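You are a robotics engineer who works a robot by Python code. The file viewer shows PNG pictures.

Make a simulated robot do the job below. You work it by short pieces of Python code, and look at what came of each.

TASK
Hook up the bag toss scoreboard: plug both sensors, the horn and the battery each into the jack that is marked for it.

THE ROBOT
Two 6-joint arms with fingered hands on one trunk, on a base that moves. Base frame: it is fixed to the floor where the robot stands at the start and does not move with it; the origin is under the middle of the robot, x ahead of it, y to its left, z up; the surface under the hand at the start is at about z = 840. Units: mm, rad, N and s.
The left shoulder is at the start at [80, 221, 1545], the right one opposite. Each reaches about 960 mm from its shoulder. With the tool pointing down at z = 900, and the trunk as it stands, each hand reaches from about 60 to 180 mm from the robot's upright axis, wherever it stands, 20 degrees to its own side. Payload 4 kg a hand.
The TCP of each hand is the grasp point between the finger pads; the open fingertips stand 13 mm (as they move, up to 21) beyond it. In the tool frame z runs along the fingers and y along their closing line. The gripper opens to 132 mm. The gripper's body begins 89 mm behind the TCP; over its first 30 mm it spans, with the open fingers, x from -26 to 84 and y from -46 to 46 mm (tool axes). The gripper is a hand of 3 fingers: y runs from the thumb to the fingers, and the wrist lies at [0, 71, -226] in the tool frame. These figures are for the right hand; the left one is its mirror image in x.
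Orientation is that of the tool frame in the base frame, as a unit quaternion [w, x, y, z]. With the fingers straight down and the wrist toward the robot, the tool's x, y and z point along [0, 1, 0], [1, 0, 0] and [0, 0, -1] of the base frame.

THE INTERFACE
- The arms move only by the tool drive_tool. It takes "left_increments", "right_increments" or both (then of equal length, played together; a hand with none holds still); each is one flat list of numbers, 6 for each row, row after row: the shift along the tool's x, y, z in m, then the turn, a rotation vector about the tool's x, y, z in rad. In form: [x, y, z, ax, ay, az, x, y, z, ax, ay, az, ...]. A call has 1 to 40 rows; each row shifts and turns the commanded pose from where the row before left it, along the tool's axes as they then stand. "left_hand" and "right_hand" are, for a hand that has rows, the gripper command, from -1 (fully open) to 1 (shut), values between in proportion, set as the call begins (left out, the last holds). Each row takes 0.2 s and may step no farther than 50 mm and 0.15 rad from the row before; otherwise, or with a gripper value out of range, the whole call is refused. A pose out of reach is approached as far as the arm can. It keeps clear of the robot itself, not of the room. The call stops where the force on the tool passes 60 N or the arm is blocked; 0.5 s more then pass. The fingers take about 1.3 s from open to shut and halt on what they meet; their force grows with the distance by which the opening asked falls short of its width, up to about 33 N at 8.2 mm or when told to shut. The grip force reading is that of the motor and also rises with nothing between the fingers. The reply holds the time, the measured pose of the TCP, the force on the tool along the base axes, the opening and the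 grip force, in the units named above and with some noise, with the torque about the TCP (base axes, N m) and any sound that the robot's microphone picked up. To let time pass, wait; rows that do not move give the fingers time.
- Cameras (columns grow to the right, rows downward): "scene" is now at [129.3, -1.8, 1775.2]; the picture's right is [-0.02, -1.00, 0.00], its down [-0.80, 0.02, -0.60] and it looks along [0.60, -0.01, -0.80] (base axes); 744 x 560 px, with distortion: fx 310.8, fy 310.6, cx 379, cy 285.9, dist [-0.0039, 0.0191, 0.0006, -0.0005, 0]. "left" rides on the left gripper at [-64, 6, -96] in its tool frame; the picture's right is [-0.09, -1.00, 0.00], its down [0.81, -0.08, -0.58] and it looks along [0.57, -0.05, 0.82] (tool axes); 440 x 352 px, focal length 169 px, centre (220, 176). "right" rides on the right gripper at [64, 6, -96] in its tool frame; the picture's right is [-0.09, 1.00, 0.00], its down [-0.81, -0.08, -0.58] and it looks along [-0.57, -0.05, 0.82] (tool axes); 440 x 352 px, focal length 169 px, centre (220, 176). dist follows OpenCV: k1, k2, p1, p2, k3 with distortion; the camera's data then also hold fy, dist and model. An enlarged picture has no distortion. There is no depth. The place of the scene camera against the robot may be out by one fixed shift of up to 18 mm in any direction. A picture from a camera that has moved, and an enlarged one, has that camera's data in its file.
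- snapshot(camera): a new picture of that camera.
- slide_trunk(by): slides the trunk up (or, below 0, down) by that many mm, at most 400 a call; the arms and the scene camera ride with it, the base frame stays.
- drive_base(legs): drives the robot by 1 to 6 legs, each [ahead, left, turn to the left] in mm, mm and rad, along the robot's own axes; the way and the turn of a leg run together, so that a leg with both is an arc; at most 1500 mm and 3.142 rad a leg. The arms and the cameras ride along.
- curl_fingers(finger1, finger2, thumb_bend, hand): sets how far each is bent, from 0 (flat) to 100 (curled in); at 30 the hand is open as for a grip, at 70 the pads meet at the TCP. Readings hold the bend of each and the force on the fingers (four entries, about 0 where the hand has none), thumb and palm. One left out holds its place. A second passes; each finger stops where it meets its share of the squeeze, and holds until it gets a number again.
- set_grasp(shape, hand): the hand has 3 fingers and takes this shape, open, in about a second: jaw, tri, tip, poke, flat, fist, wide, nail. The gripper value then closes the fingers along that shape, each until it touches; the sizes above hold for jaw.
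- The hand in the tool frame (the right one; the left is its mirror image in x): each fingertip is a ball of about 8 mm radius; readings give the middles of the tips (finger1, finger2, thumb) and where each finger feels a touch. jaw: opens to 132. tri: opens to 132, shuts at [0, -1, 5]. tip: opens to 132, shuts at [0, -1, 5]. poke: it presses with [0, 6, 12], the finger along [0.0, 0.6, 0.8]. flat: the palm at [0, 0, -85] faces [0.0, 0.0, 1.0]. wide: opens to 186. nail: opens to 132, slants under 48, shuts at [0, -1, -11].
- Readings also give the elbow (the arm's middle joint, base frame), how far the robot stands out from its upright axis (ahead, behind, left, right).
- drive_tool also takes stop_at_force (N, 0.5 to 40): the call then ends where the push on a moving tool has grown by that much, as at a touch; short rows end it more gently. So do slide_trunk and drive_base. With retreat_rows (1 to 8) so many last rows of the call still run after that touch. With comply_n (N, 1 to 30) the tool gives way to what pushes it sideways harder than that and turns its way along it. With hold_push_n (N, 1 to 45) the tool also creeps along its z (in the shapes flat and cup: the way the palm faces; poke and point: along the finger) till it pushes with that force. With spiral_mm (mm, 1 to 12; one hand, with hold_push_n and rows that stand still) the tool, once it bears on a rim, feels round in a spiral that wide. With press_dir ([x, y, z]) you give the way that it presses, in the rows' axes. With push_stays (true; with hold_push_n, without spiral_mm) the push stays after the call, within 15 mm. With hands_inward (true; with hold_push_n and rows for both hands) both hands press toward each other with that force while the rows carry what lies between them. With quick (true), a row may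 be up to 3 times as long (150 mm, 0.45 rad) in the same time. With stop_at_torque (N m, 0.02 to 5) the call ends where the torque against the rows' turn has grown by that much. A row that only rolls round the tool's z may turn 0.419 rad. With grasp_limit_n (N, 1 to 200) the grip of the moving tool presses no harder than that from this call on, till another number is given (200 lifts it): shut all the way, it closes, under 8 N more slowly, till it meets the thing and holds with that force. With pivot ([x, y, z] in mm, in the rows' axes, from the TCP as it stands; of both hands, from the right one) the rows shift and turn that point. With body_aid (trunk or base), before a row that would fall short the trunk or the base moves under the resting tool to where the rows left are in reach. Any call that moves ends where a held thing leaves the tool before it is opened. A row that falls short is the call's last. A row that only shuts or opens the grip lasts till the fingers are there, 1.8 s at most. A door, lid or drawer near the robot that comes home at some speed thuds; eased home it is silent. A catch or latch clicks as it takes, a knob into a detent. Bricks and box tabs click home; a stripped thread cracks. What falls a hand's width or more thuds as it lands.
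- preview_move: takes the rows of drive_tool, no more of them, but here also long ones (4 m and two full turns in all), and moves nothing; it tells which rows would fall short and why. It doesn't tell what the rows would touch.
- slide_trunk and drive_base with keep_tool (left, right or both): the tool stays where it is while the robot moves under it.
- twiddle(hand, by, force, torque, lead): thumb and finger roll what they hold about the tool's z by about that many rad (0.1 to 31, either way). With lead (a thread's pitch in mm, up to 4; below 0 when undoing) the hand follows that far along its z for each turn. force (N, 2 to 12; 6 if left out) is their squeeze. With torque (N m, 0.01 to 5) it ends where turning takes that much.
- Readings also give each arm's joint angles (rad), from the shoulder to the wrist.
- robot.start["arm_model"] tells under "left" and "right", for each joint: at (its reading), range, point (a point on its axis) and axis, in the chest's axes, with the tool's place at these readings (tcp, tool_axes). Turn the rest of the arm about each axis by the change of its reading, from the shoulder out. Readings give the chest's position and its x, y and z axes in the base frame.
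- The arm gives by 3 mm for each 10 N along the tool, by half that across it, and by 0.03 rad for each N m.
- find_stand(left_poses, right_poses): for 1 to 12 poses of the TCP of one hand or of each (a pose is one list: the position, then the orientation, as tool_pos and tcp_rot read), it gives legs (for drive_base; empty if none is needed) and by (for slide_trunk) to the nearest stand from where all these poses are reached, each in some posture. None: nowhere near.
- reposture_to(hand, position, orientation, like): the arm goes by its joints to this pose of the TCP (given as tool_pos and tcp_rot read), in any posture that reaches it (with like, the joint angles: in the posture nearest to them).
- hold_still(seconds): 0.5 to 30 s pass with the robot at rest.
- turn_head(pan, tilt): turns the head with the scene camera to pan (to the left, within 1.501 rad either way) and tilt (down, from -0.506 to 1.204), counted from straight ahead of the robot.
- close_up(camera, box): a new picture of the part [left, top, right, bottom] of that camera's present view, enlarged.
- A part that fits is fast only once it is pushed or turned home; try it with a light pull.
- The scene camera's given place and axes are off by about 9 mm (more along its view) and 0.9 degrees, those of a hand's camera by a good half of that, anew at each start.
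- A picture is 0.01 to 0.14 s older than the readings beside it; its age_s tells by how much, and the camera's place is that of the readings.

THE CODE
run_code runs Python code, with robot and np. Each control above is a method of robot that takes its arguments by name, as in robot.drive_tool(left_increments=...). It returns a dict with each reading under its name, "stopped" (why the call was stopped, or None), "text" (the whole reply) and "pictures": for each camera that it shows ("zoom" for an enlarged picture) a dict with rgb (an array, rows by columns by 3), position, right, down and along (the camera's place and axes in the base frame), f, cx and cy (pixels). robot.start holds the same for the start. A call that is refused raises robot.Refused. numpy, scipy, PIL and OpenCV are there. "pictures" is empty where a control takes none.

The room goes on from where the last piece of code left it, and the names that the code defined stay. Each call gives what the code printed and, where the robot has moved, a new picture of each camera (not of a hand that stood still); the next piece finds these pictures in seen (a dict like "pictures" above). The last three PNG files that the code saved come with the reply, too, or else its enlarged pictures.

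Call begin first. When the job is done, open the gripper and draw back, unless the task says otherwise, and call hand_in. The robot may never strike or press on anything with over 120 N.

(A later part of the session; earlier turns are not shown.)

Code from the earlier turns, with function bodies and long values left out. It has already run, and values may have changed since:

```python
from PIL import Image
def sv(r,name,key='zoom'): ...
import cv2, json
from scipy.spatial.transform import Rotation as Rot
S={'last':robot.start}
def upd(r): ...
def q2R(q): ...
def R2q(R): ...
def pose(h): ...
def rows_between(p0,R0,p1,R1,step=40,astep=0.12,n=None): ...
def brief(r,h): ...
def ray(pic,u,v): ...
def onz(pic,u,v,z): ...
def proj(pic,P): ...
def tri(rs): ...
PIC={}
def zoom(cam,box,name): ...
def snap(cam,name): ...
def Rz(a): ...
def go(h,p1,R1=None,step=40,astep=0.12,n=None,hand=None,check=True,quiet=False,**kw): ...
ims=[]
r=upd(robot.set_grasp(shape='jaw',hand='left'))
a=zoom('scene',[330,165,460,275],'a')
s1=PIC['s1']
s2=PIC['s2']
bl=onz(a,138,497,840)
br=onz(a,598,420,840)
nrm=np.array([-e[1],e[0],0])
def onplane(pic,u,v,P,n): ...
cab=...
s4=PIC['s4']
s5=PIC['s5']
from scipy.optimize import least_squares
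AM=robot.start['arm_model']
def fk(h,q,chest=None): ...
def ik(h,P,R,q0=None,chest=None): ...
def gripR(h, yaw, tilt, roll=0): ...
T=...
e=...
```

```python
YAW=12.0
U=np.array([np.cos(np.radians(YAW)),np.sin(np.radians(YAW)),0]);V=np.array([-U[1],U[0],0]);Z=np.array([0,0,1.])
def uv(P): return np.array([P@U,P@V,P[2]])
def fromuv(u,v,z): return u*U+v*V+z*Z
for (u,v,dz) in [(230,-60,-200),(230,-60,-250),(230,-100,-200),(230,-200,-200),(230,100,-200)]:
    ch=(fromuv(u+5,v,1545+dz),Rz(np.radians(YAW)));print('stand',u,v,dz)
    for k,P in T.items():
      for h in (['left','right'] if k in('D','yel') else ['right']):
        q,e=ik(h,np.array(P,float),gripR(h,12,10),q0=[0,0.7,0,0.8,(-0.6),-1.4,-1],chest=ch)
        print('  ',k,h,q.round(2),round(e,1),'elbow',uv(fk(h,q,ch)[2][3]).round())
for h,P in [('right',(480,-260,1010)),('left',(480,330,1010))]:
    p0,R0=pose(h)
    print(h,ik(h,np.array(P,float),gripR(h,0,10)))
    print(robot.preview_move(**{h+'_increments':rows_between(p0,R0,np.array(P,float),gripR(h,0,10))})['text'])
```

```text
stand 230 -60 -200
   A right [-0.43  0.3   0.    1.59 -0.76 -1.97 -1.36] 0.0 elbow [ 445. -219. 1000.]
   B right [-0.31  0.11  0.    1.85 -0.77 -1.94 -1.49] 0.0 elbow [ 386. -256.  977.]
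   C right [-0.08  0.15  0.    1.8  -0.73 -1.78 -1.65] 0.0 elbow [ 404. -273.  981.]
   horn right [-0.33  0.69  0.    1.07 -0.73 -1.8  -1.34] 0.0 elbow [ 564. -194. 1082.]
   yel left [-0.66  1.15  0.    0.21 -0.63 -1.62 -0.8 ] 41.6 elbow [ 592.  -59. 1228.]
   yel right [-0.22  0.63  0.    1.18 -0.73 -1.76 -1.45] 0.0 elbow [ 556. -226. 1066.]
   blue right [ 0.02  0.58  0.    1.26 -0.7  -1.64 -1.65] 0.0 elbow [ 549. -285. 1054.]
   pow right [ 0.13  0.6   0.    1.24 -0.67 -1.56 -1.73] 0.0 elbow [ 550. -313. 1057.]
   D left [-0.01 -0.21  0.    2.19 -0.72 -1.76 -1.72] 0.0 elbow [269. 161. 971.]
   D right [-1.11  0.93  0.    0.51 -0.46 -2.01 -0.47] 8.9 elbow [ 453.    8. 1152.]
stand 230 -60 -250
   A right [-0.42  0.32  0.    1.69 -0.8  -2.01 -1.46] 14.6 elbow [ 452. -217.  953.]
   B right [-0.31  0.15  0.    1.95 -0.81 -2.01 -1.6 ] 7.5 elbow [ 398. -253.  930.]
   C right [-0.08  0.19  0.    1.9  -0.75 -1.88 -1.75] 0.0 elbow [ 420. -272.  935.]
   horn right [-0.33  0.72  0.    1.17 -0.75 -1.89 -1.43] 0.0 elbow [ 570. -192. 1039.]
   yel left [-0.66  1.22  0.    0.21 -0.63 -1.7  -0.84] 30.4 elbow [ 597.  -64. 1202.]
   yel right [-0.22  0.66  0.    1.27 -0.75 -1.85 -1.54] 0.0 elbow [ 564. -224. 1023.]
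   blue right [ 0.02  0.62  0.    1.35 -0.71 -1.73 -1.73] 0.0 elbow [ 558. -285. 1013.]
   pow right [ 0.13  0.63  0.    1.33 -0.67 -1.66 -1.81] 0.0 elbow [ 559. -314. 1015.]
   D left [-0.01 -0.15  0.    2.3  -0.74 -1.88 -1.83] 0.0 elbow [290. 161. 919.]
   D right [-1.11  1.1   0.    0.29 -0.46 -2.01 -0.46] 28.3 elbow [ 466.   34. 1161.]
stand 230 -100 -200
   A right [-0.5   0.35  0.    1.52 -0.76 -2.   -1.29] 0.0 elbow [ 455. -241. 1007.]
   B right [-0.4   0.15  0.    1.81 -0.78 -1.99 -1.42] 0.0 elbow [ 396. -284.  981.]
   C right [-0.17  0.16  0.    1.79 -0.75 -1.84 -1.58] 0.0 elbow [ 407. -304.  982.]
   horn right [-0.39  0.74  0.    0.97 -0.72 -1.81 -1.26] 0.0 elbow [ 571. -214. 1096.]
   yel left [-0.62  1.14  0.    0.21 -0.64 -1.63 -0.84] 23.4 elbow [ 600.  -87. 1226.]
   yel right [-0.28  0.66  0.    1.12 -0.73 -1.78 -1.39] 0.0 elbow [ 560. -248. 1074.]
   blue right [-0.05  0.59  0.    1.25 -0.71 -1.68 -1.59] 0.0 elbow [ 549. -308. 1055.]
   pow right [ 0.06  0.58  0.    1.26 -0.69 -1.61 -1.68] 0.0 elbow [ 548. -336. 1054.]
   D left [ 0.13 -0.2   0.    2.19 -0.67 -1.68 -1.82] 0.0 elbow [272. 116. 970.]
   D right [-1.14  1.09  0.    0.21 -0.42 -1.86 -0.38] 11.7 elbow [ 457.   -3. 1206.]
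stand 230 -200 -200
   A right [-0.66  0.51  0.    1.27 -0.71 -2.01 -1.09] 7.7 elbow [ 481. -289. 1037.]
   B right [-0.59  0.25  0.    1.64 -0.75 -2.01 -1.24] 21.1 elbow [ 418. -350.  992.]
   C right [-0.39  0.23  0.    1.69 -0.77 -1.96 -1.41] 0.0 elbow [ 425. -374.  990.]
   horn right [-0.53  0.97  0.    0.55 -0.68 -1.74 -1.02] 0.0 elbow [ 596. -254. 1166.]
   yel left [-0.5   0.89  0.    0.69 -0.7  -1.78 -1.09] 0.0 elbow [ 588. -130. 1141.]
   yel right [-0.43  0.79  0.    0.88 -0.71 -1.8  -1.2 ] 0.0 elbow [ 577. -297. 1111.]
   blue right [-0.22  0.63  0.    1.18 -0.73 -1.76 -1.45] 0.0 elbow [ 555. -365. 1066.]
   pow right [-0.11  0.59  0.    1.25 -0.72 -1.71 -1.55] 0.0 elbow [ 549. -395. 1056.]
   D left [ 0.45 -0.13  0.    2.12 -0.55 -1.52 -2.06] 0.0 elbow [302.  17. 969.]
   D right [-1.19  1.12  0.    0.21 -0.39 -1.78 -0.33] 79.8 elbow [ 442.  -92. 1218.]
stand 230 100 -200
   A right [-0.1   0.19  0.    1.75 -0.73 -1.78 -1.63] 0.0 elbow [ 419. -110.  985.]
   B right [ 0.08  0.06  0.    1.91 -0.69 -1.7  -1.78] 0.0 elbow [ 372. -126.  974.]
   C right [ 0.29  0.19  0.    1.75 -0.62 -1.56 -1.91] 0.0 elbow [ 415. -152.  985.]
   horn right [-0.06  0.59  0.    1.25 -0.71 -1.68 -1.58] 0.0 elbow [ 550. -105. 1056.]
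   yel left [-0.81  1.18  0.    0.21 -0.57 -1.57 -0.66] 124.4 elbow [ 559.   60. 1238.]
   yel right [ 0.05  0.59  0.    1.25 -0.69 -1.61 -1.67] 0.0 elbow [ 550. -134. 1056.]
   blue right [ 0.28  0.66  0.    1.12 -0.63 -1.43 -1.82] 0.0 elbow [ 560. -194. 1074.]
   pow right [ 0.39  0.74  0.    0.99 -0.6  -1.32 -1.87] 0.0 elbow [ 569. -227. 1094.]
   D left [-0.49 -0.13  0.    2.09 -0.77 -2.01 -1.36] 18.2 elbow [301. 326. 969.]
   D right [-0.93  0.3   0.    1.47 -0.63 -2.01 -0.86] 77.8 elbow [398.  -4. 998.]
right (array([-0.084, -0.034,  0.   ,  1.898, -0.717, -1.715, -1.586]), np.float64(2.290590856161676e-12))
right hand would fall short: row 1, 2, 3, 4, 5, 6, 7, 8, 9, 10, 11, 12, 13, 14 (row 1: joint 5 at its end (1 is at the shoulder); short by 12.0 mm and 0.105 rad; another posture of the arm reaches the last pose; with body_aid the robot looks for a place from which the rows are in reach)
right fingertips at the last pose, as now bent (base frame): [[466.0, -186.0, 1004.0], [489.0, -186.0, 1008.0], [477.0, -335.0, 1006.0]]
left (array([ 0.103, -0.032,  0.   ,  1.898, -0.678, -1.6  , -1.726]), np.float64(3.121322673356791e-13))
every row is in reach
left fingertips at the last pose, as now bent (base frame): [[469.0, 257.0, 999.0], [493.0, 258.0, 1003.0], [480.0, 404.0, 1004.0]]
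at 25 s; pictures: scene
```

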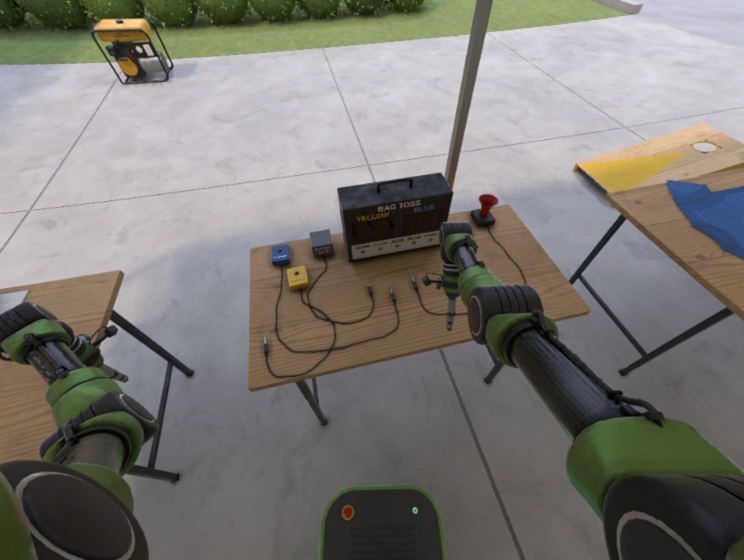

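```python
def jrows(h,P,R,n=20,q1=None):
    q0=np.array(S['last'][h+'_joint angles'])
    if q1 is None:
        q1,e=ik(h,np.array(P,float),R); assert e<1,e
    p0,R0=pose(h); pa,Ra,_=fk(h,q0); off=p0-pa; Roff=R0@Ra.T
    rows=[];pp,Rp=p0,R0;path=[]
    for i in range(1,n+1):
        s=i/n;p,Rr,_=fk(h,q0+(q1-q0)*s);p=p+off*(1-s);Rr=Rot.from_rotvec(Rot.from_matrix(Roff).as_rotvec()*(1-s)).as_matrix()@Rr
        rows+=list(Rp.T@(p-pp)/1000)+list(Rot.from_matrix(Rp.T@Rr).as_rotvec());pp,Rp=p,Rr;path.append(p)
    return [float(x) for x in rows],np.array(path)
rr,pr=jrows('right',(500,-260,1080),gripR('right',0,25),n=24)
rl,pl=jrows('left',(470,400,1100),gripR('left',0,25),n=24)
print(pr[::4],pl[::4])
t=robot.preview_move(left_increments=rl,right_increments=rr)['text'];print(t)
if t.startswith('every'):
    r=upd(robot.drive_tool(left_increments=rl,right_increments=rr,left_hand=0.3,right_hand=0.3));brief(r,'left');brief(r,'right')
```

```text
[[ 652.453 -213.019  980.181]
 [ 661.023 -211.411  966.642]
 [ 653.181 -211.711  967.413]
 [ 629.66  -215.904  980.998]
 [ 592.257 -225.781 1006.523]
 [ 543.202 -242.578 1043.898]] [[ 494.039  718.042 1017.739]
 [ 533.635  663.403 1023.464]
 [ 554.241  599.157 1033.034]
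 [ 554.515  533.19  1045.143]
 [ 535.951  473.276 1060.169]
 [ 502.269  425.563 1080.072]]
every row is in reach
left fingertips at the last pose, as now bent (base frame): [[462.0, 327.0, 1087.0], [484.0, 327.0, 1097.0], [472.0, 474.0, 1094.0]]
right fingertips at the last pose, as now bent (base frame): [[488.0, -187.0, 1071.0], [509.0, -187.0, 1081.0], [498.0, -336.0, 1077.0]]
left t 31.3 pos [470.2, 400.3, 1097.7] q [-0.001, 0.976, 0.002, 0.216] F [-0.1, 0.4, 0.5] w 45.9 g 0.0 stop None
right t 31.3 pos [496.3, -260.9, 1081.1] q [0.218, 0.003, 0.976, 0.002] F [0.2, -0.2, 0.0] w 45.5 g 0.0 stop None
at 31 s; pictures: scene, right, left
```

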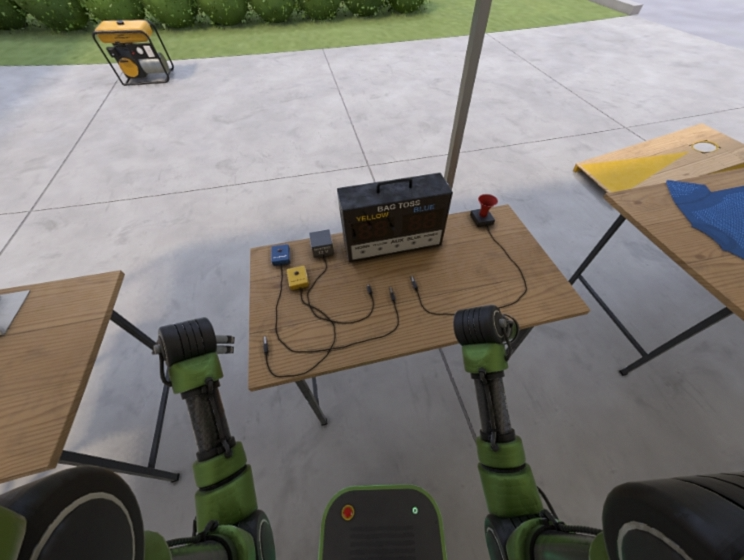

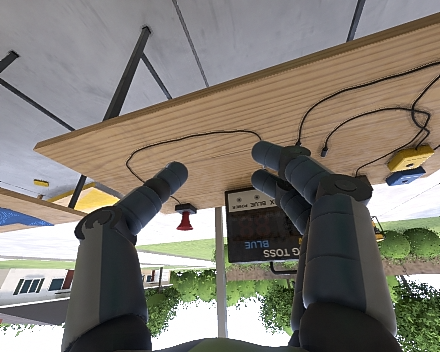

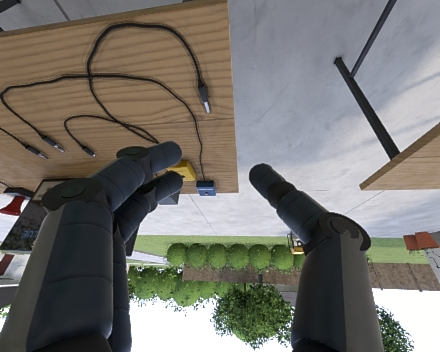

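```python
PIC['scene0']=seen['scene']
r=upd(robot.drive_base(legs=[[0,0,0.21],[225,30,0]]));print(r['stopped'],r['robot x, y, heading'],r['stands out'])
r=upd(robot.slide_trunk(by=-90));print(r['stopped'],r['chest position'])
brief(r,'left');brief(r,'right')
r=upd(robot.turn_head(pan=-0.25,tilt=0.95))
```

```text
None [214.9, 74.7, 0.214] [521.0, 290.0, 469.0, 331.0]
None [216.1, 77.1, 1454.6]
left t 36.4 pos [591.3, 565.4, 1008.2] q [-0.023, 0.971, 0.105, 0.214] F [0.1, -0.8, -0.1] w 45.9 g 0.1 stop None
right t 36.4 pos [754.4, -74.6, 991.2] q [0.217, -0.1, 0.971, 0.023] F [-0.3, -0.3, -0.2] w 45.6 g 0.1 stop None
at 38 s; pictures: scene, right, left
```

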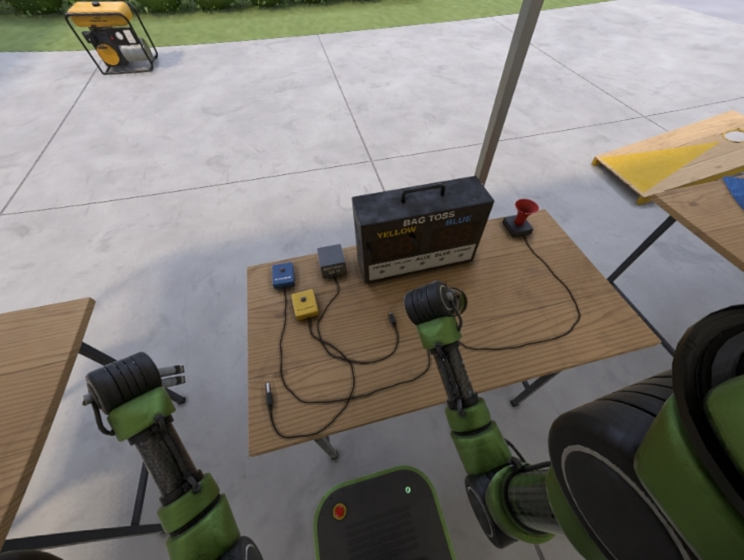

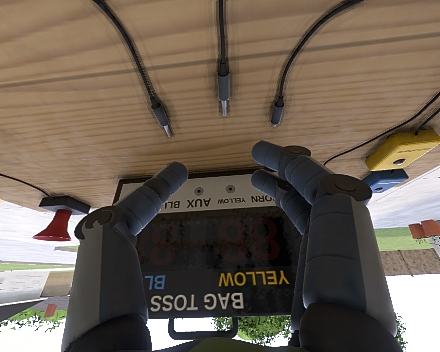

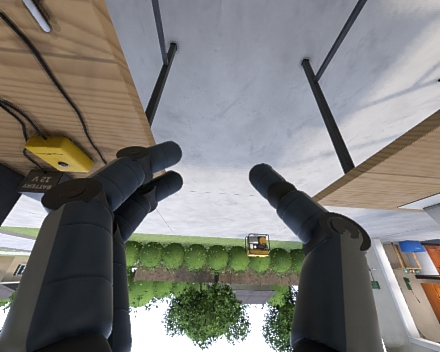

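```python
r=upd(robot.slide_trunk(by=-80,keep_tool='both'));print(r['stopped'],r['chest position'])
brief(r,'left');brief(r,'right')
go('right',fromuv(840,-290,925),gripR('right',12,15),hand=-0.6)
def full(cam,name):
    p=snap(cam,name); h=cam
    return p
JK={k:fromuv(948.6,v,888) for k,v in dict(horn=-155,yel=-223,aux=-292,blue=-360,pow=-430).items()}
p=snap('right','r1')
for k,P in JK.items(): print(k,proj(p,P))
zoom('right',[110,90,330,266],'r1z')
c=proj(p,JK['aux']);zoom('right',[c[0]-36,c[1]-29,c[0]+37,c[1]+29],'r1a')
print({k:v for k,v in PIC['r1a'].items() if k!='rgb'})
```

```text
None [216.4, 77.2, 1375.0]
left t 39.5 pos [589.1, 566.5, 1008.1] q [-0.023, 0.971, 0.105, 0.214] F [-0.2, 0.0, -0.3] w 45.9 g 0.0 stop None
right t 39.5 pos [753.9, -74.9, 991.0] q [0.218, -0.1, 0.97, 0.024] F [-0.4, 0.5, 0.2] w 45.6 g 0.1 stop None
right t 40.8 pos [881.9, -110.2, 923.9] q [0.129, -0.104, 0.986, 0.014] F [-0.2, -0.3, 0.5] w 106.4 g 0.0 stop None
horn [334.503 199.337]
yel [280.113 202.92 ]
aux [226.763 206.434]
blue [175.911 209.783]
pow [125.264 213.119]
{'position': array([ 796.2, -123. , 1000.3]), 'right': array([-0.119,  0.993,  0.023]), 'down': array([0.643, 0.059, 0.764]), 'along': array([ 0.757,  0.106, -0.645]), 'f': 1017.8, 'cx': 180.8, 'cy': -4.8, 'age_s': 0.054}
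at 41 s; pictures: scene, right, r1z.png, r1a.png
```

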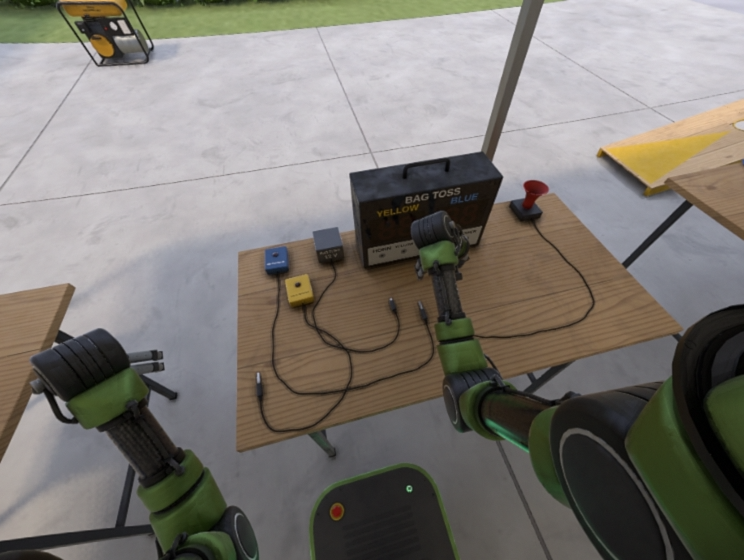

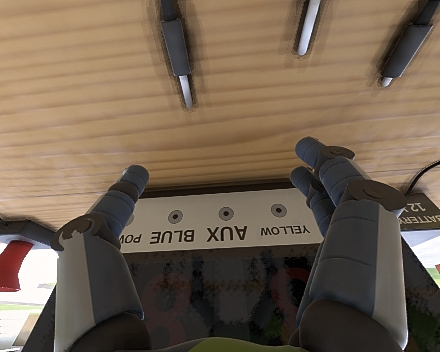

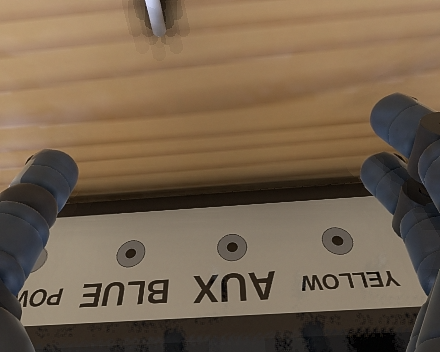

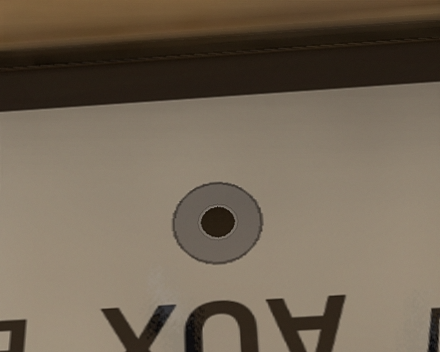

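```python
CAM0={'right':dict(p=np.array([64,6,-96.])),'left':dict(p=np.array([-64,6,-96.]))}
def zoom_at(cam,c,name,w=73,h=58,save=False):
    l=int(round(np.clip(c[0]-w/2,0,440-w)));t=int(round(np.clip(c[1]-h/2,0,352-h)))
    r=robot.close_up(camera=cam,box=[l,t,l+w,t+h]);p=r['pictures']['zoom'];PIC[name]=p
    if save: Image.fromarray(np.asarray(p['rgb']).astype('uint8')).save(name+'.png')
    return p
def find_hole(p,P):
    g=cv2.GaussianBlur(np.asarray(p['rgb']).astype('float32').mean(2),(0,0),1.0)
    c=proj(p,P);dist=(P-p['position'])@p['along'];rad=3.4*p['f']/dist
    best=None
    white=np.percentile(g,75)
    for fr in (0.5,):
        m=(g<white*fr).astype('uint8')
        cs,_=cv2.findContours(m,cv2.RETR_LIST,cv2.CHAIN_APPROX_NONE)
        for k in cs:
            A=cv2.contourArea(k)
            if len(k)<20 or not 0.35*np.pi*rad**2<A<2.2*np.pi*rad**2: continue
            (x,y),(a,b),an=cv2.fitEllipse(k)
            fill=A/(np.pi*a*b/4)
            hull=cv2.contourArea(cv2.convexHull(k))
            if abs(fill-1)>0.05 or A/hull<0.93 or min(a,b)/max(a,b)<0.45: continue
            if not(0<x<g.shape[1] and 0<y<g.shape[0]) or g[int(y),int(x)]>white*fr: continue
            d=np.hypot(x-c[0],y-c[1])
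            if d<rad*6 and (best is None or d<best[0]): best=(d,x+0.5,y+0.5,a,b)
    return best
OBS={'right':[],'left':[]}
def observe(h,keys=None,verbose=True):
    p=snap(h,'cur');out=[]
    for k,P in JK.items():
        if keys and k not in keys: continue
        c=proj(p,P)
        if not(20<c[0]<420 and 20<c[1]<332): continue
        z=zoom_at(h,c,'z');b=find_hole(z,P)
        if b is None: continue
        OBS[h].append(dict(k=k,x=(b[1]-z['cx'])/z['f'],y=(b[2]-z['cy'])/z['f'],pos=np.array(z['position']),R=np.column_stack([z['right'],z['down'],z['along']]),base=S['last']['robot x, y, heading']))
        out.append((k,round(b[0],1),round(b[3],1),round(b[4],1)))
    if verbose: print(out)
observe('right')
views=[(870,-290,895,12,15,0),(880,-360,890,12,12,0),(880,-420,900,12,25,0),(850,-400,890,30,25,0),(850,-350,930,0,25,20),(850,-280,900,-8,30,0),(880,-220,890,12,12,0),(880,-160,890,12,20,0),(850,-200,910,25,35,-15),(790,-260,900,12,30,0),(860,-260,960,12,5,0)]
for (u,v,z,yw,tl,rl_) in views:
    r=go('right',fromuv(u,v,z),gripR('right',yw,tl,rl_),quiet=True)
    if r is None: continue
    if r['stopped']: print('STOP',r['stopped']);break
    upd(robot.hold_still(seconds=0.5))
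    observe('right')
```

```text
[('yel', np.float64(45.3), 28.2, 35.6), ('aux', np.float64(43.2), 29.1, 32.6), ('blue', np.float64(42.0), 26.3, 33.8)]
[('yel', np.float64(57.1), 35.1, 45.1), ('aux', np.float64(51.4), 36.8, 39.9), ('blue', np.float64(48.3), 32.3, 42.4)]
[('aux', np.float64(69.6), 37.0, 49.3), ('blue', np.float64(64.5), 39.4, 43.1), ('pow', np.float64(57.6), 29.7, 40.4)]
[('yel', np.float64(79.9), 31.1, 54.6), ('blue', np.float64(61.9), 35.4, 41.8), ('pow', np.float64(51.5), 31.3, 34.0)]
[('aux', np.float64(49.1), 26.3, 34.3), ('blue', np.float64(50.9), 31.5, 34.5), ('pow', np.float64(46.0), 31.0, 34.2)]
[('horn', np.float64(56.4), 25.7, 41.4), ('aux', np.float64(48.9), 28.4, 33.4), ('blue', np.float64(46.4), 28.3, 31.8), ('pow', np.float64(41.9), 22.9, 28.4)]
[('aux', np.float64(45.4), 32.3, 34.1), ('blue', np.float64(40.2), 25.0, 31.0), ('pow', np.float64(38.9), 17.3, 25.2)]
[('horn', np.float64(54.6), 37.6, 50.0), ('yel', np.float64(52.0), 40.3, 43.9), ('aux', np.float64(51.1), 34.2, 47.0)]
[('horn', np.float64(47.6), 39.6, 42.0), ('yel', np.float64(46.3), 35.0, 43.7), ('blue', np.float64(51.8), 26.1, 50.4)]
[('horn', np.float64(37.1), 29.7, 32.1), ('yel', np.float64(37.3), 31.3, 33.2), ('blue', np.float64(44.2), 30.4, 39.3), ('pow', np.float64(58.9), 26.0, 37.4)]
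[('horn', np.float64(33.5), 24.9, 29.5), ('yel', np.float64(31.8), 26.1, 27.6), ('aux', np.float64(29.3), 25.6, 27.2), ('blue', np.float64(27.9), 23.7, 27.6)]
[('yel', np.float64(56.7), 23.5, 33.2), ('aux', np.float64(54.9), 22.8, 32.3), ('blue', np.float64(54.1), 20.1, 34.2)]
at 62 s; pictures: scene, right, 156_zoom.png, 157_zoom.png, 158_zoom.png
```

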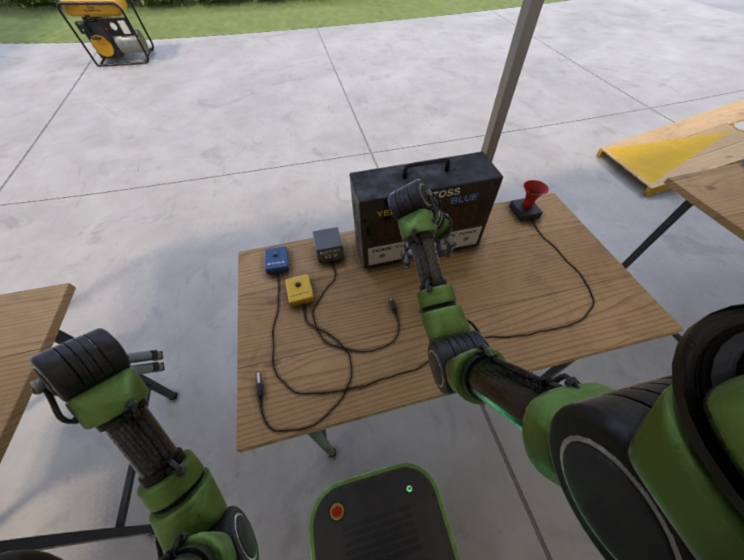

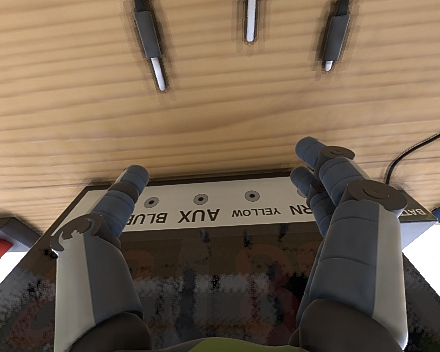

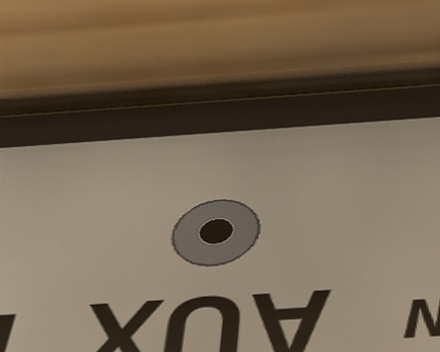

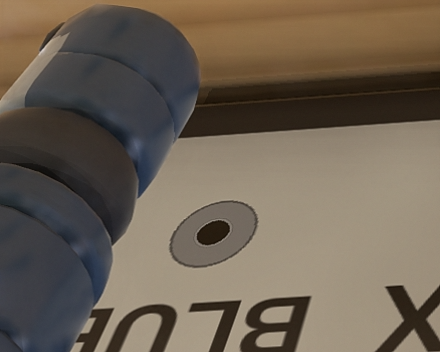

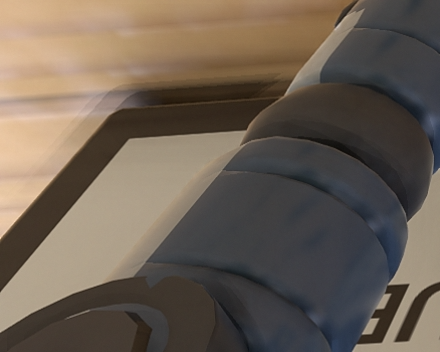

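```python
KEYS=['horn','yel','aux','blue','pow']
def fit(h,obs,prior=True):
    def res(x):
        dt=x[:3];dR=Rot.from_rotvec(x[3:6]).as_matrix();P=dict(zip(KEYS,x[6:].reshape(-1,3)));o=[]
        for b in obs:
            c=b['pos']+b['R']@dt;d=(b['R']@dR).T@(P[b['k']]-c)
            o+=[(d[0]-b['x']*d[2])/0.35,(d[1]-b['y']*d[2])/0.35]
        return np.r_[o,dt/4,x[3:6]/0.008]
    x0=np.r_[np.zeros(6),np.concatenate([JK[k] for k in KEYS])]
    s=least_squares(res,x0,loss='soft_l1',f_scale=2)
    cov=np.linalg.inv(s.jac.T@s.jac)
    print('dt',s.x[:3],'rot',np.degrees(s.x[3:6]),'sd',np.sqrt(np.diag(cov))[:3],np.degrees(np.sqrt(np.diag(cov))[3:6]),np.sqrt(np.diag(cov))[6:9])
    print('rms mm',np.sqrt(np.mean(s.fun[:-6]**2))*0.35,(s.fun[:-6]*0.35).round(1))
    for k,P in zip(KEYS,s.x[6:].reshape(-1,3)): print(k,uv(P))
    return s.x
x=fit('right',OBS['right'])
```

```text
dt [ 0.247  0.223 -2.216] rot [ 0.465 -0.134 -0.28 ] sd [0.552 0.638 0.531] [0.109 0.103 0.058] [0.801 0.593 0.558]
rms mm 0.5093839578398459 [-0.5  0.5 -0.3  0.6 -0.2  0.6  1.4  0.3  1.3  0.4  1.2  0.5  0.2 -0.4  0.1 -0.3 -0.2 -0.1 -0.2 -0.3 -0.7  0.  -0.3  0.2 -0.3  0.1 -0.   0.1  0.2  0.3 -0.1
 -0.2 -0.2  0.1  0.1  0.1  0.5  0.  -0.6 -1.1 -0.8 -0.6 -1.  -0.1 -0.2  0.3 -0.6  0.5 -0.6  0.6  0.   0.1  0.1  0.2 -0.4  0.5 -0.1 -0.2 -0.1 -0.5  0.2 -0.4
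  0.4 -0.3  0.3 -0.   0.1 -0.1  0.2 -0.1  0.1  0.2  0.7 -1.1  1.1 -0.6  1.1 -0.8]
horn [ 956.948 -154.327  892.428]
yel [ 958.333 -223.955  892.082]
aux [ 959.726 -293.953  891.771]
blue [ 959.331 -364.031  892.252]
pow [ 959.147 -433.614  892.654]
at 62 s; pictures: none, as the robot has not moved
```

```python
CAL={'right':x[:6].copy(),'left':np.zeros(6)}
Pj=x[6:].reshape(-1,3);cen=Pj.mean(0);sl=np.polyfit(np.arange(5)-2,Pj,1)[0];print(cen,sl,np.linalg.norm(sl))
BYAW=np.degrees(np.arctan2(sl[0],-sl[1]));print(BYAW)
sl[2]=0
for i,k in enumerate(KEYS): JK[k]=cen+(i-2)*sl
def corr(p,h):
    R=np.column_stack([p['right'],p['down'],p['along']]);c=CAL[h]
    q=dict(p);q['position']=np.array(p['position'])+R@c[:3];R2=R@Rot.from_rotvec(c[3:6]).as_matrix()
    q['right'],q['down'],q['along']=R2.T; return q
go('right',fromuv(745,-225,900),gripR('right',12,10),hand=0.2)
upd(robot.hold_still(seconds=0.5))
for i in range(4):
    r=robot.snapshot(camera='right');p=r['pictures']['right'];print(p['position'],p['along'],p['right'],r.get('right_tool_pos'))
print(r['text'])
c=proj(corr(p,'right'),fromuv(750,-225,847));print(c)
zoom_at('right',c,'B1',w=110,h=88,save=True)
```

```text
[998.868 -88.228 892.237] [ 15.053 -68.226   0.062] 69.8671912697408
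12.442443906853633
right t 63.2 pos [776.2, -67.0, 902.3] q [0.087, -0.105, 0.991, 0.008] F [0.4, 0.5, -0.6] w 43.0 g 0.0 stop None
[697.5 -77.9 987. ] [ 0.701  0.096 -0.707] [-0.119  0.993  0.017] None
[697.5 -77.9 987. ] [ 0.701  0.096 -0.707] [-0.119  0.993  0.017] None
[697.5 -77.9 987. ] [ 0.701  0.096 -0.707] [-0.119  0.993  0.017] None
[697.5 -77.9 987. ] [ 0.701  0.096 -0.707] [-0.119  0.993  0.017] None
taken
[221.782 135.477]
at 64 s; pictures: scene, right, B1.png
```

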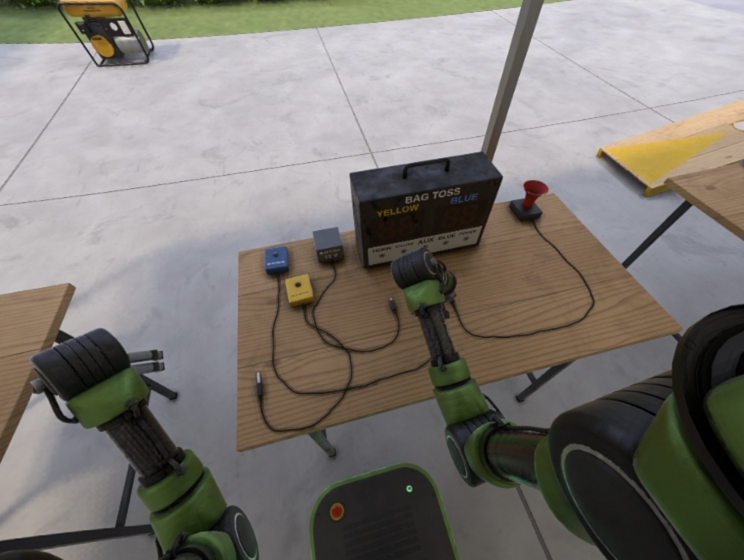

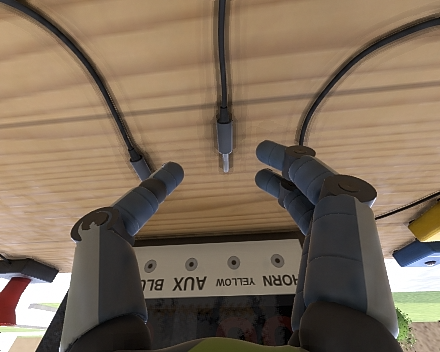

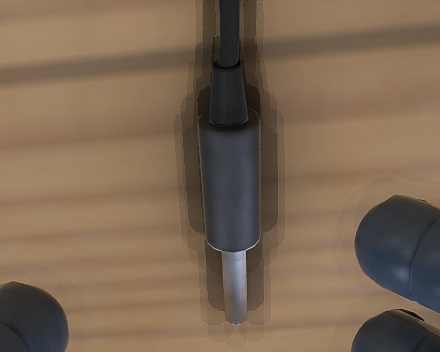

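```python
def avgpose(h,n=4):
    ps=[];Rs=[]
    for i in range(n):
        r=upd(robot.hold_still(seconds=0.5));p,R=pose(h);ps.append(p);Rs.append(R)
    return np.mean(ps,0),Rot.from_matrix(np.array(Rs)).mean().as_matrix(),np.std(ps,0)
def shot(h,P,name,w=73,hh=58,n=3,save=True):
    pa,Ra,sd=avgpose(h,n);pl,Rl=pose(h)
    p=snap(h,'cur');c=proj(corr(p,h),P)
    z=corr(zoom_at(h,c,name,w,hh,save),h)
    # re-express with the averaged pose
    dR=Ra@Rl.T;z['tp']=pa;z['tR']=Ra
    z['position']=pa+dR@(z['position']-pl)
    for k in('right','down','along'): z[k]=dR@z[k]
    PIC[name]=z;return z
def up(name,k=2):
    im=Image.fromarray(np.asarray(PIC[name]['rgb']).astype('uint8'));im.resize((im.width*k,im.height*k),Image.BICUBIC).save(name+'.png')
PB=fromuv(748,-222,847)
go('right',fromuv(785,-285,890),gripR('right',12,3),hand=0.2); shot('right',PB,'B2',110,88);up('B2')
go('right',fromuv(785,-165,890),gripR('right',12,10)); shot('right',PB,'B3',110,88);up('B3')
go('right',fromuv(785,-222,890),gripR('right',12,5)); shot('right',PB,'B4',110,88);up('B4')
print(avgpose('right',6))
```

```text
right t 65.4 pos [827.7, -112.6, 887.5] q [0.025, -0.102, 0.994, 0.005] F [0.0, 0.0, -0.6] w 51.3 g 0.0 stop None
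right t 68.5 pos [804.7, -1.3, 891.9] q [0.087, -0.105, 0.991, 0.009] F [-0.1, 1.4, 0.8] w 51.3 g 0.1 stop None
right t 71.0 pos [811.4, -53.2, 889.3] q [0.043, -0.105, 0.994, 0.004] F [0.3, 0.4, 0.4] w 51.3 g 0.1 stop None
(array([811.4, -52.8, 889.4]), array([[-0.974, -0.209,  0.087],
       [-0.208,  0.978,  0.017],
       [-0.088, -0.001, -0.996]]), array([0., 0., 0.]))
at 76 s; pictures: scene, right, B2.png, B3.png, B4.png
```

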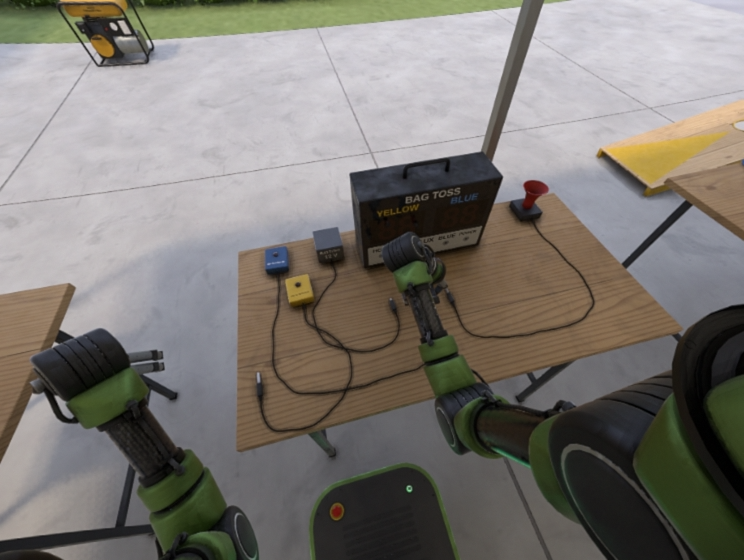

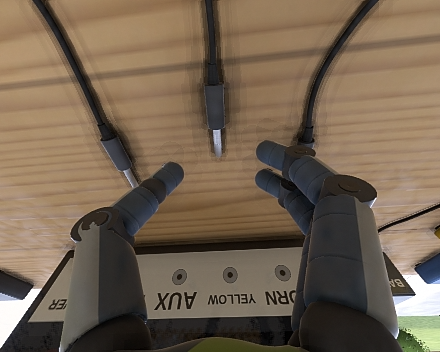

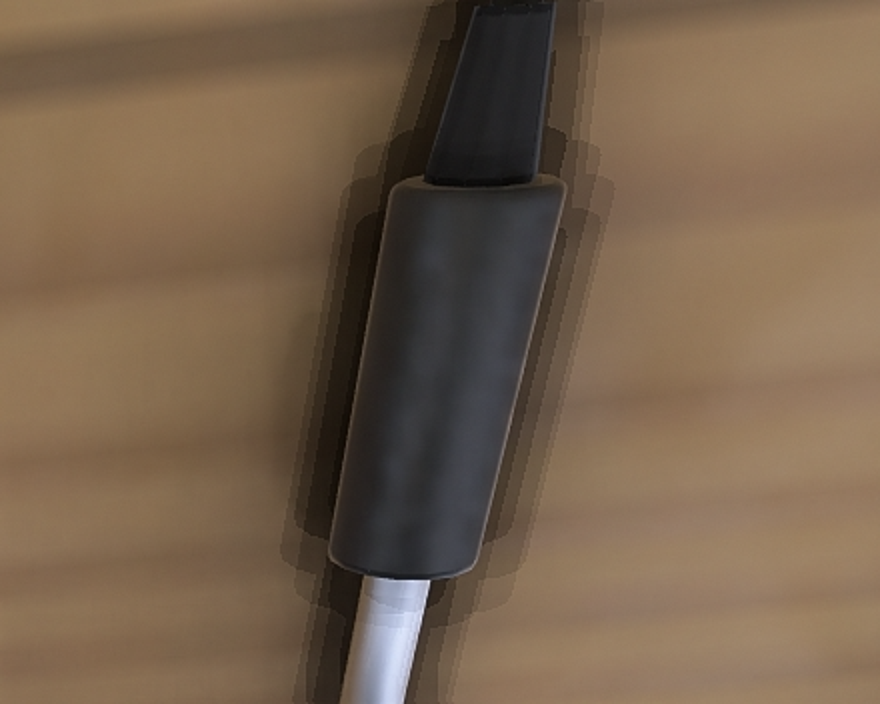

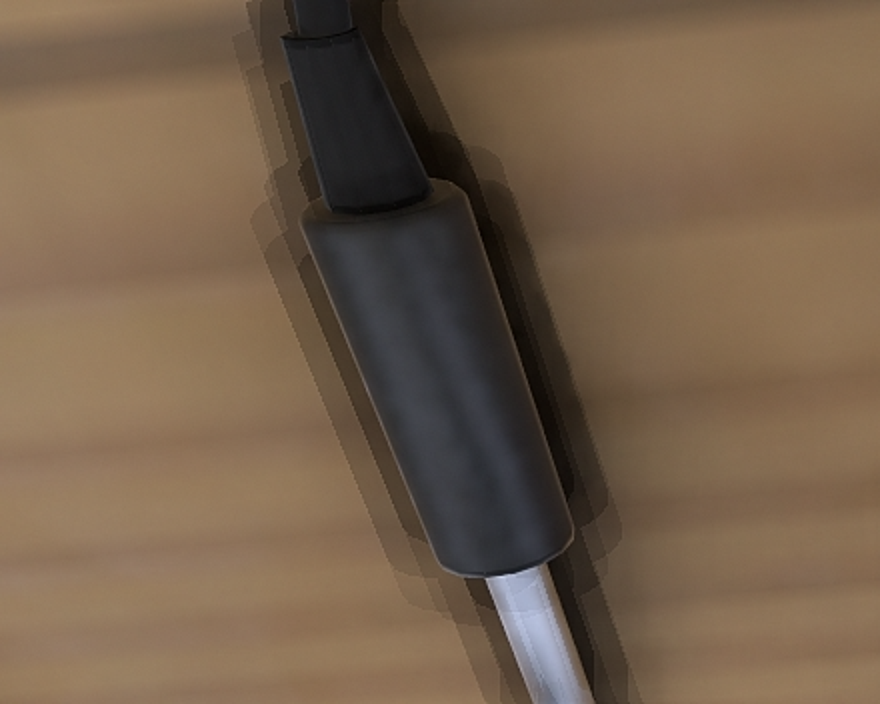

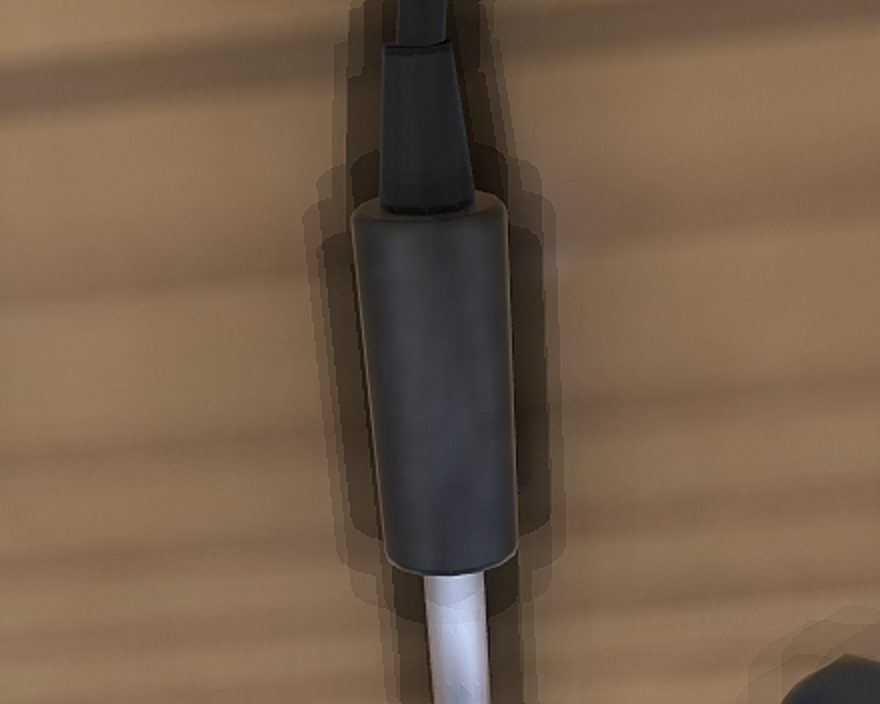

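```python
for i in range(3):
    r=robot.hold_still(seconds=0.5);print({k:v for k,v in r.items() if k in('right_tool_pos','right_tcp_rot','right_mean force','right_joint angles','chest position')})
for i in range(3):
    r=upd(robot.drive_tool(right_increments=[0]*6));print(r['right_tool_pos'],r['right_tcp_rot'],r['time_s'])
# silhouette points in 2x pictures: front-left, front-right, rear-left, rear-right corners of the body
F={'B2':[(329,553),(478,563),(389,190),(567,186)],'B3':[(440,563),(574,530),(300,220),(468,195)],'B4':[(387,556),(518,546),(351,216),(506,205)]}
fr=[];re=[]
for k,v in F.items():
    v=np.array(v)/2;fr.append(ray(PIC[k],*(v[0]+v[1])/2));re.append(ray(PIC[k],*(v[2]+v[3])/2))
Pf,e1=tri(fr);Pr,e2=tri(re);print(uv(Pf),e1,uv(Pr),e2,np.linalg.norm(Pf-Pr))
for k,v in F.items():
    v=np.array(v)/2;o,d1=ray(PIC[k],*v[0]);o,d2=ray(PIC[k],*v[1]);print(k,np.arccos(d1@d2)*np.linalg.norm(Pf-o))
```

```text
{'right_tool_pos': [811.4, -52.8, 889.4], 'right_tcp_rot': [0.044, -0.105, 0.993, 0.004], 'right_mean force': [-0.19, 0.16, 0.03], 'right_joint angles': [-0.086, 0.237, 0.0, 1.726, -0.74, -1.854, -1.709], 'chest position': [218.9, 78.3, 1374.5]}
{'right_tool_pos': [811.4, -52.8, 889.4], 'right_tcp_rot': [0.044, -0.105, 0.993, 0.004], 'right_mean force': [0.42, 0.01, -0.18], 'right_joint angles': [-0.086, 0.237, 0.0, 1.726, -0.74, -1.854, -1.709], 'chest position': [218.9, 78.3, 1374.5]}
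{'right_tool_pos': [811.4, -52.9, 889.4], 'right_tcp_rot': [0.044, -0.105, 0.993, 0.004], 'right_mean force': [-0.15, -0.07, -0.53], 'right_joint angles': [-0.086, 0.237, 0.0, 1.726, -0.74, -1.854, -1.709], 'chest position': [218.9, 78.3, 1374.5]}
[811.4, -52.8, 889.4] [0.044, -0.105, 0.993, 0.004] 77.3
[811.4, -52.8, 889.4] [0.044, -0.105, 0.993, 0.004] 77.6
[811.4, -52.8, 889.4] [0.044, -0.105, 0.993, 0.004] 77.9
[ 767.057 -222.968  848.093] [0.33444387812276, 0.18859530094039326, 0.44493442475654704] [ 735.543 -221.915  847.924] [0.3956163704817846, 0.18702115566582195, 0.4050756278176075] 31.53253406670484
B2 13.905820271585977
B3 13.532462858014386
B4 13.569894345123425
at 78 s; pictures: scene
```

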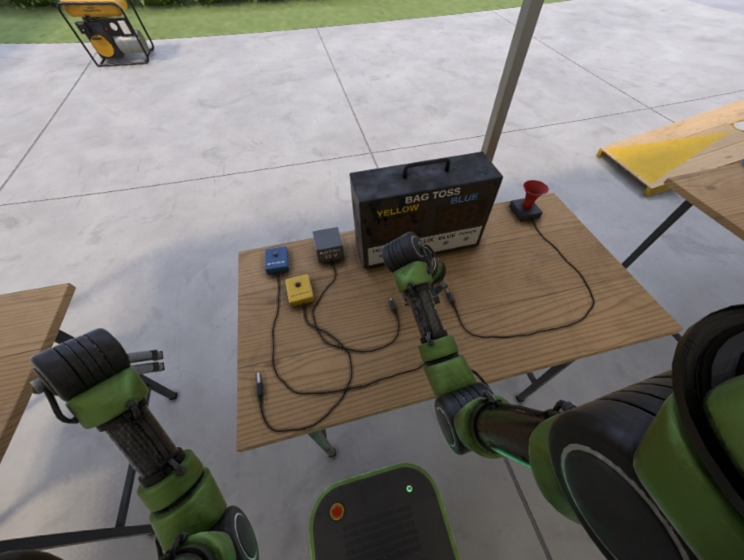

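```python
def shot(h,P,name,w=73,hh=58,save=True):
    p=snap(h,'cur');c=proj(corr(p,h),P)
    z=corr(zoom_at(h,c,name,w,hh,save),h);z['tp'],z['tR']=pose(h);PIC[name]=z;return z
def fine(h,P,R,tol=0.45,it=4,**kw):
    for i in range(it):
        p,Rr=pose(h);e=np.linalg.norm(P-p);a=np.linalg.norm(Rot.from_matrix(Rr.T@R).as_rotvec())
        if e<tol and a<0.005: break
        r=go(h,P,R,quiet=True,check=(e>10),**kw)
        if r is None or r['stopped']: print('STOP',r and r['stopped']);break
    p,Rr=pose(h);print('at',uv(p),'err',uv(p-P),np.degrees(Rot.from_matrix(Rr@R.T).as_rotvec()))
def rel(h,d,n=1,zeros=0,**kw):
    p,R=pose(h);row=list(R.T@np.array(d,float)/n/1000)+[0,0,0]
    a={h+'_increments':[float(v) for v in row*n+[0]*6*zeros]}
    if 'hand' in kw: a[h+'_hand']=kw.pop('hand')
    r=upd(robot.drive_tool(**a,**kw));p,R=pose(h)
    print('uvz',uv(p),'F',uv(np.array(r[h+'_force'])),'w',r[h+'_gripper_width'],'g',r[h+'_grip_force'],'stop',r['stopped'])
    return r
def grip_target(h,Pf,yaw,d=8.5,tilt=10,roll=4):
    R=gripR(h,yaw,tilt,roll if h=='right' else -roll);ax=Rz(np.radians(yaw))@np.array([1.,0,0])
    G=Pf-ax*(d+12*np.cos(np.radians(tilt)))+Z*3.0
    return G-R@np.array([0,-0.4,4.5]),R
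Pg,Rg=grip_target('right',Pf,10.1);print(uv(Pg))
go('right',Pg+Z*18,Rg,hand=0.5)
fine('right',Pg+Z*8,Rg)
r=rel('right',-Z*11,n=11,stop_at_force=2.0)
print(r['text'])
z=shot('right',Pf-U*5,'B5',110,88);up('B5')
```

```text
[ 745.973 -222.178  855.542]
right t 78.9 pos [775.0, -63.5, 874.1] q [0.085, -0.085, 0.992, 0.044] F [0.1, 0.1, 0.5] w 34.2 g 0.0 stop None
at [ 747.548 -221.668  862.3  ] err [ 1.575  0.51  -1.242] [ 0.202 -0.014 -0.054]
uvz [ 747.107 -220.859  856.9  ] F [0.119 0.077 0.1  ] w 32.5 g 0.0 stop stopped in row 8 (right hand): the force on the tool changed by as much as was asked; the commanded pose now lies on the row's line, as far along as the tool got
time_s: 83.4
left_tool_pos: [589.4, 566.3, 1008.2]
left_tcp_rot: [-0.023, 0.971, 0.105, 0.213]
left_force: [0.6, -0.6, -0.1]
left_ft_torque: [0.02, -0.01, 0.04]
left_gripper_width: 45.9
left_grip_force: 0.0
left_shape: jaw
left_bend: [56.0, 56.0, 56.0]
left_finger forces: [0.1, 0.0, 0.0, 0.0, 0.1, 0.1]
left_fingertips: [[-12.2, 30.7, 4.4], [11.6, 32.0, 5.4], [-0.6, -31.6, 3.5]]
left_joint angles: [0.351, 0.01, 0.0, 2.339, -0.522, -1.686, -2.002]
left_elbow: [281.6, 332.5, 1003.0]
right_tool_pos: [776.7, -60.7, 856.9]
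right_tcp_rot: [0.083, -0.084, 0.992, 0.043]
right_force: [0.1, 0.1, 0.1]
right_ft_torque: [0.03, 0.02, -0.01]
right_gripper_width: 32.5
right_grip_force: 0.0
right_shape: jaw
right_bend: [60.0, 60.0, 60.0]
right_finger forces: [0.1, 0.0, 0.0, 0.1, 0.0, 0.1]
right_fingertips: [[12.3, 23.7, 4.8], [-12.3, 23.7, 5.3], [-0.5, -25.3, 4.2]]
right_joint angles: [-0.058, 0.08, 0.0, 1.838, -0.653, -1.772, -1.592]
right_elbow: [403.4, -102.6, 1003.0]
right joints allow a turn about the tool's z of: [0.349, -1.396]
trunk travel left (down, up): [-627.0, 213.0]
robot x, y, heading: [214.8, 74.7, 0.214]
stands out: [544.0, 290.0, 470.0, 322.0]
chest position: [218.6, 78.1, 1374.5]
chest axes: [[0.9779, 0.2092, -0.0019], [-0.2092, 0.9779, -0.0002], [0.0018, 0.0006, 1.0]]
head pan, tilt: [-0.25, 0.949]
stopped in row 8 (right hand): the force on the tool changed by as much as was asked; the commanded pose now lies on the row's line, as far along as the tool got
at 83 s; pictures: scene, right, B5.png
```

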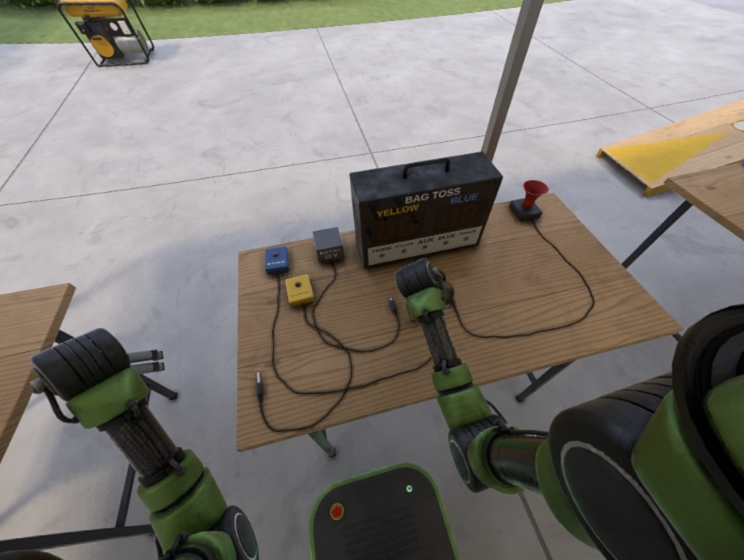

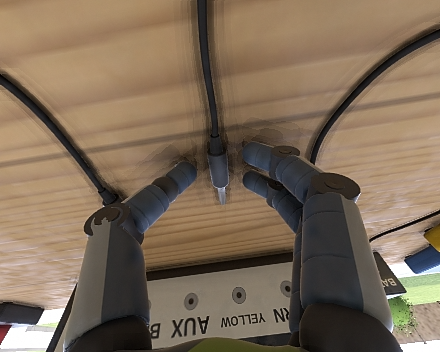

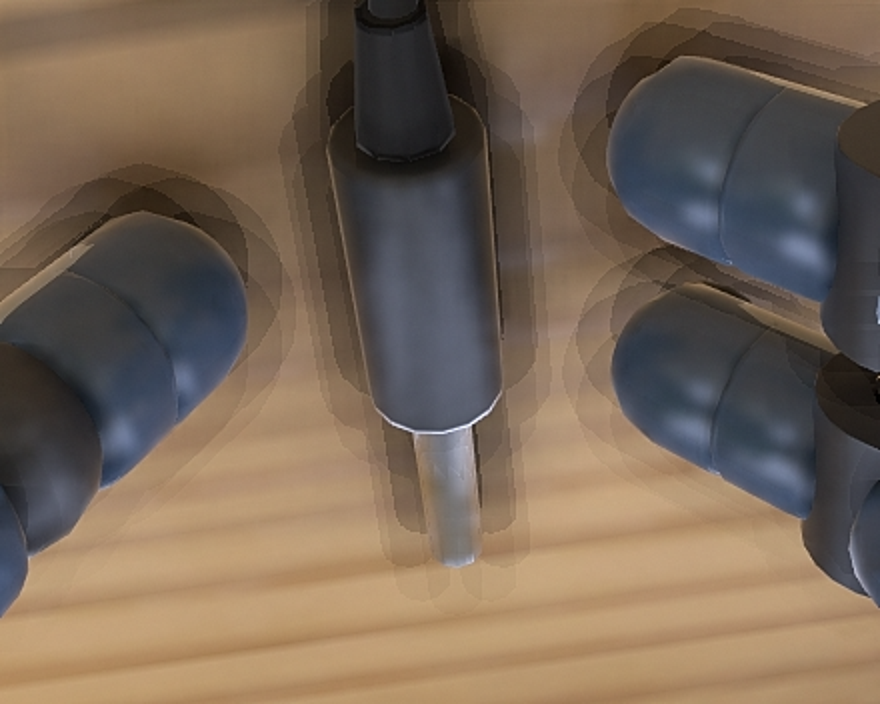

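```python
from PIL import ImageDraw
def overlay(name,h,plug=None,pts=(),k=2,tips=True,pin=30):
    z=PIC[name];im=Image.fromarray(np.asarray(z['rgb']).astype('uint8'));im=im.resize((im.width*k,im.height*k),Image.BICUBIC);d=ImageDraw.Draw(im)
    def ring(C,ax,r,col):
        a=np.cross(ax,[0.01,0.02,1]);a/=np.linalg.norm(a);b=np.cross(ax,a)
        d.line([tuple(proj(z,C+r*(a*np.cos(t)+b*np.sin(t)))*k) for t in np.linspace(0,2*np.pi,49)],fill=col)
    if tips:
        for t in S['last'][h+'_fingertips']:
            C=z['tp']+z['tR']@np.array(t);ax=C-z['position'];ring(C,ax/np.linalg.norm(ax),8,'yellow')
    if plug is not None:
        Pf,ax=plug;ring(Pf,ax,7,'lime');ring(Pf-32*ax,ax,7,'lime');ring(Pf+pin*ax,ax,3,'red')
    for P in pts:
        ring(P,Rz(np.radians(BYAW))@np.array([1.,0,0]),3.3,'cyan')
    im.save(name+'.png')
axB=Rz(np.radians(10.1))@np.array([1.,0,0])
overlay('B5','right',(Pf,axB))
z=PIC['B5']
a=onz(z,438/2,393/2,848);b=onz(z,407/2,140/2,848);print(uv(a),uv(b),uv(onz(z,457/2,556/2,848)))
for t in S['last']['right_fingertips']: print(uv(z['tp']+z['tR']@np.array(t)))
```

```text
[ 767.809 -223.603  848.   ] [ 735.572 -222.434  848.   ] [ 796.067 -224.743  848.   ]
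[ 736.652 -196.357  851.761]
[ 760.947 -197.458  855.499]
[ 747.468 -245.832  851.054]
at 83 s; pictures: B5.png
```

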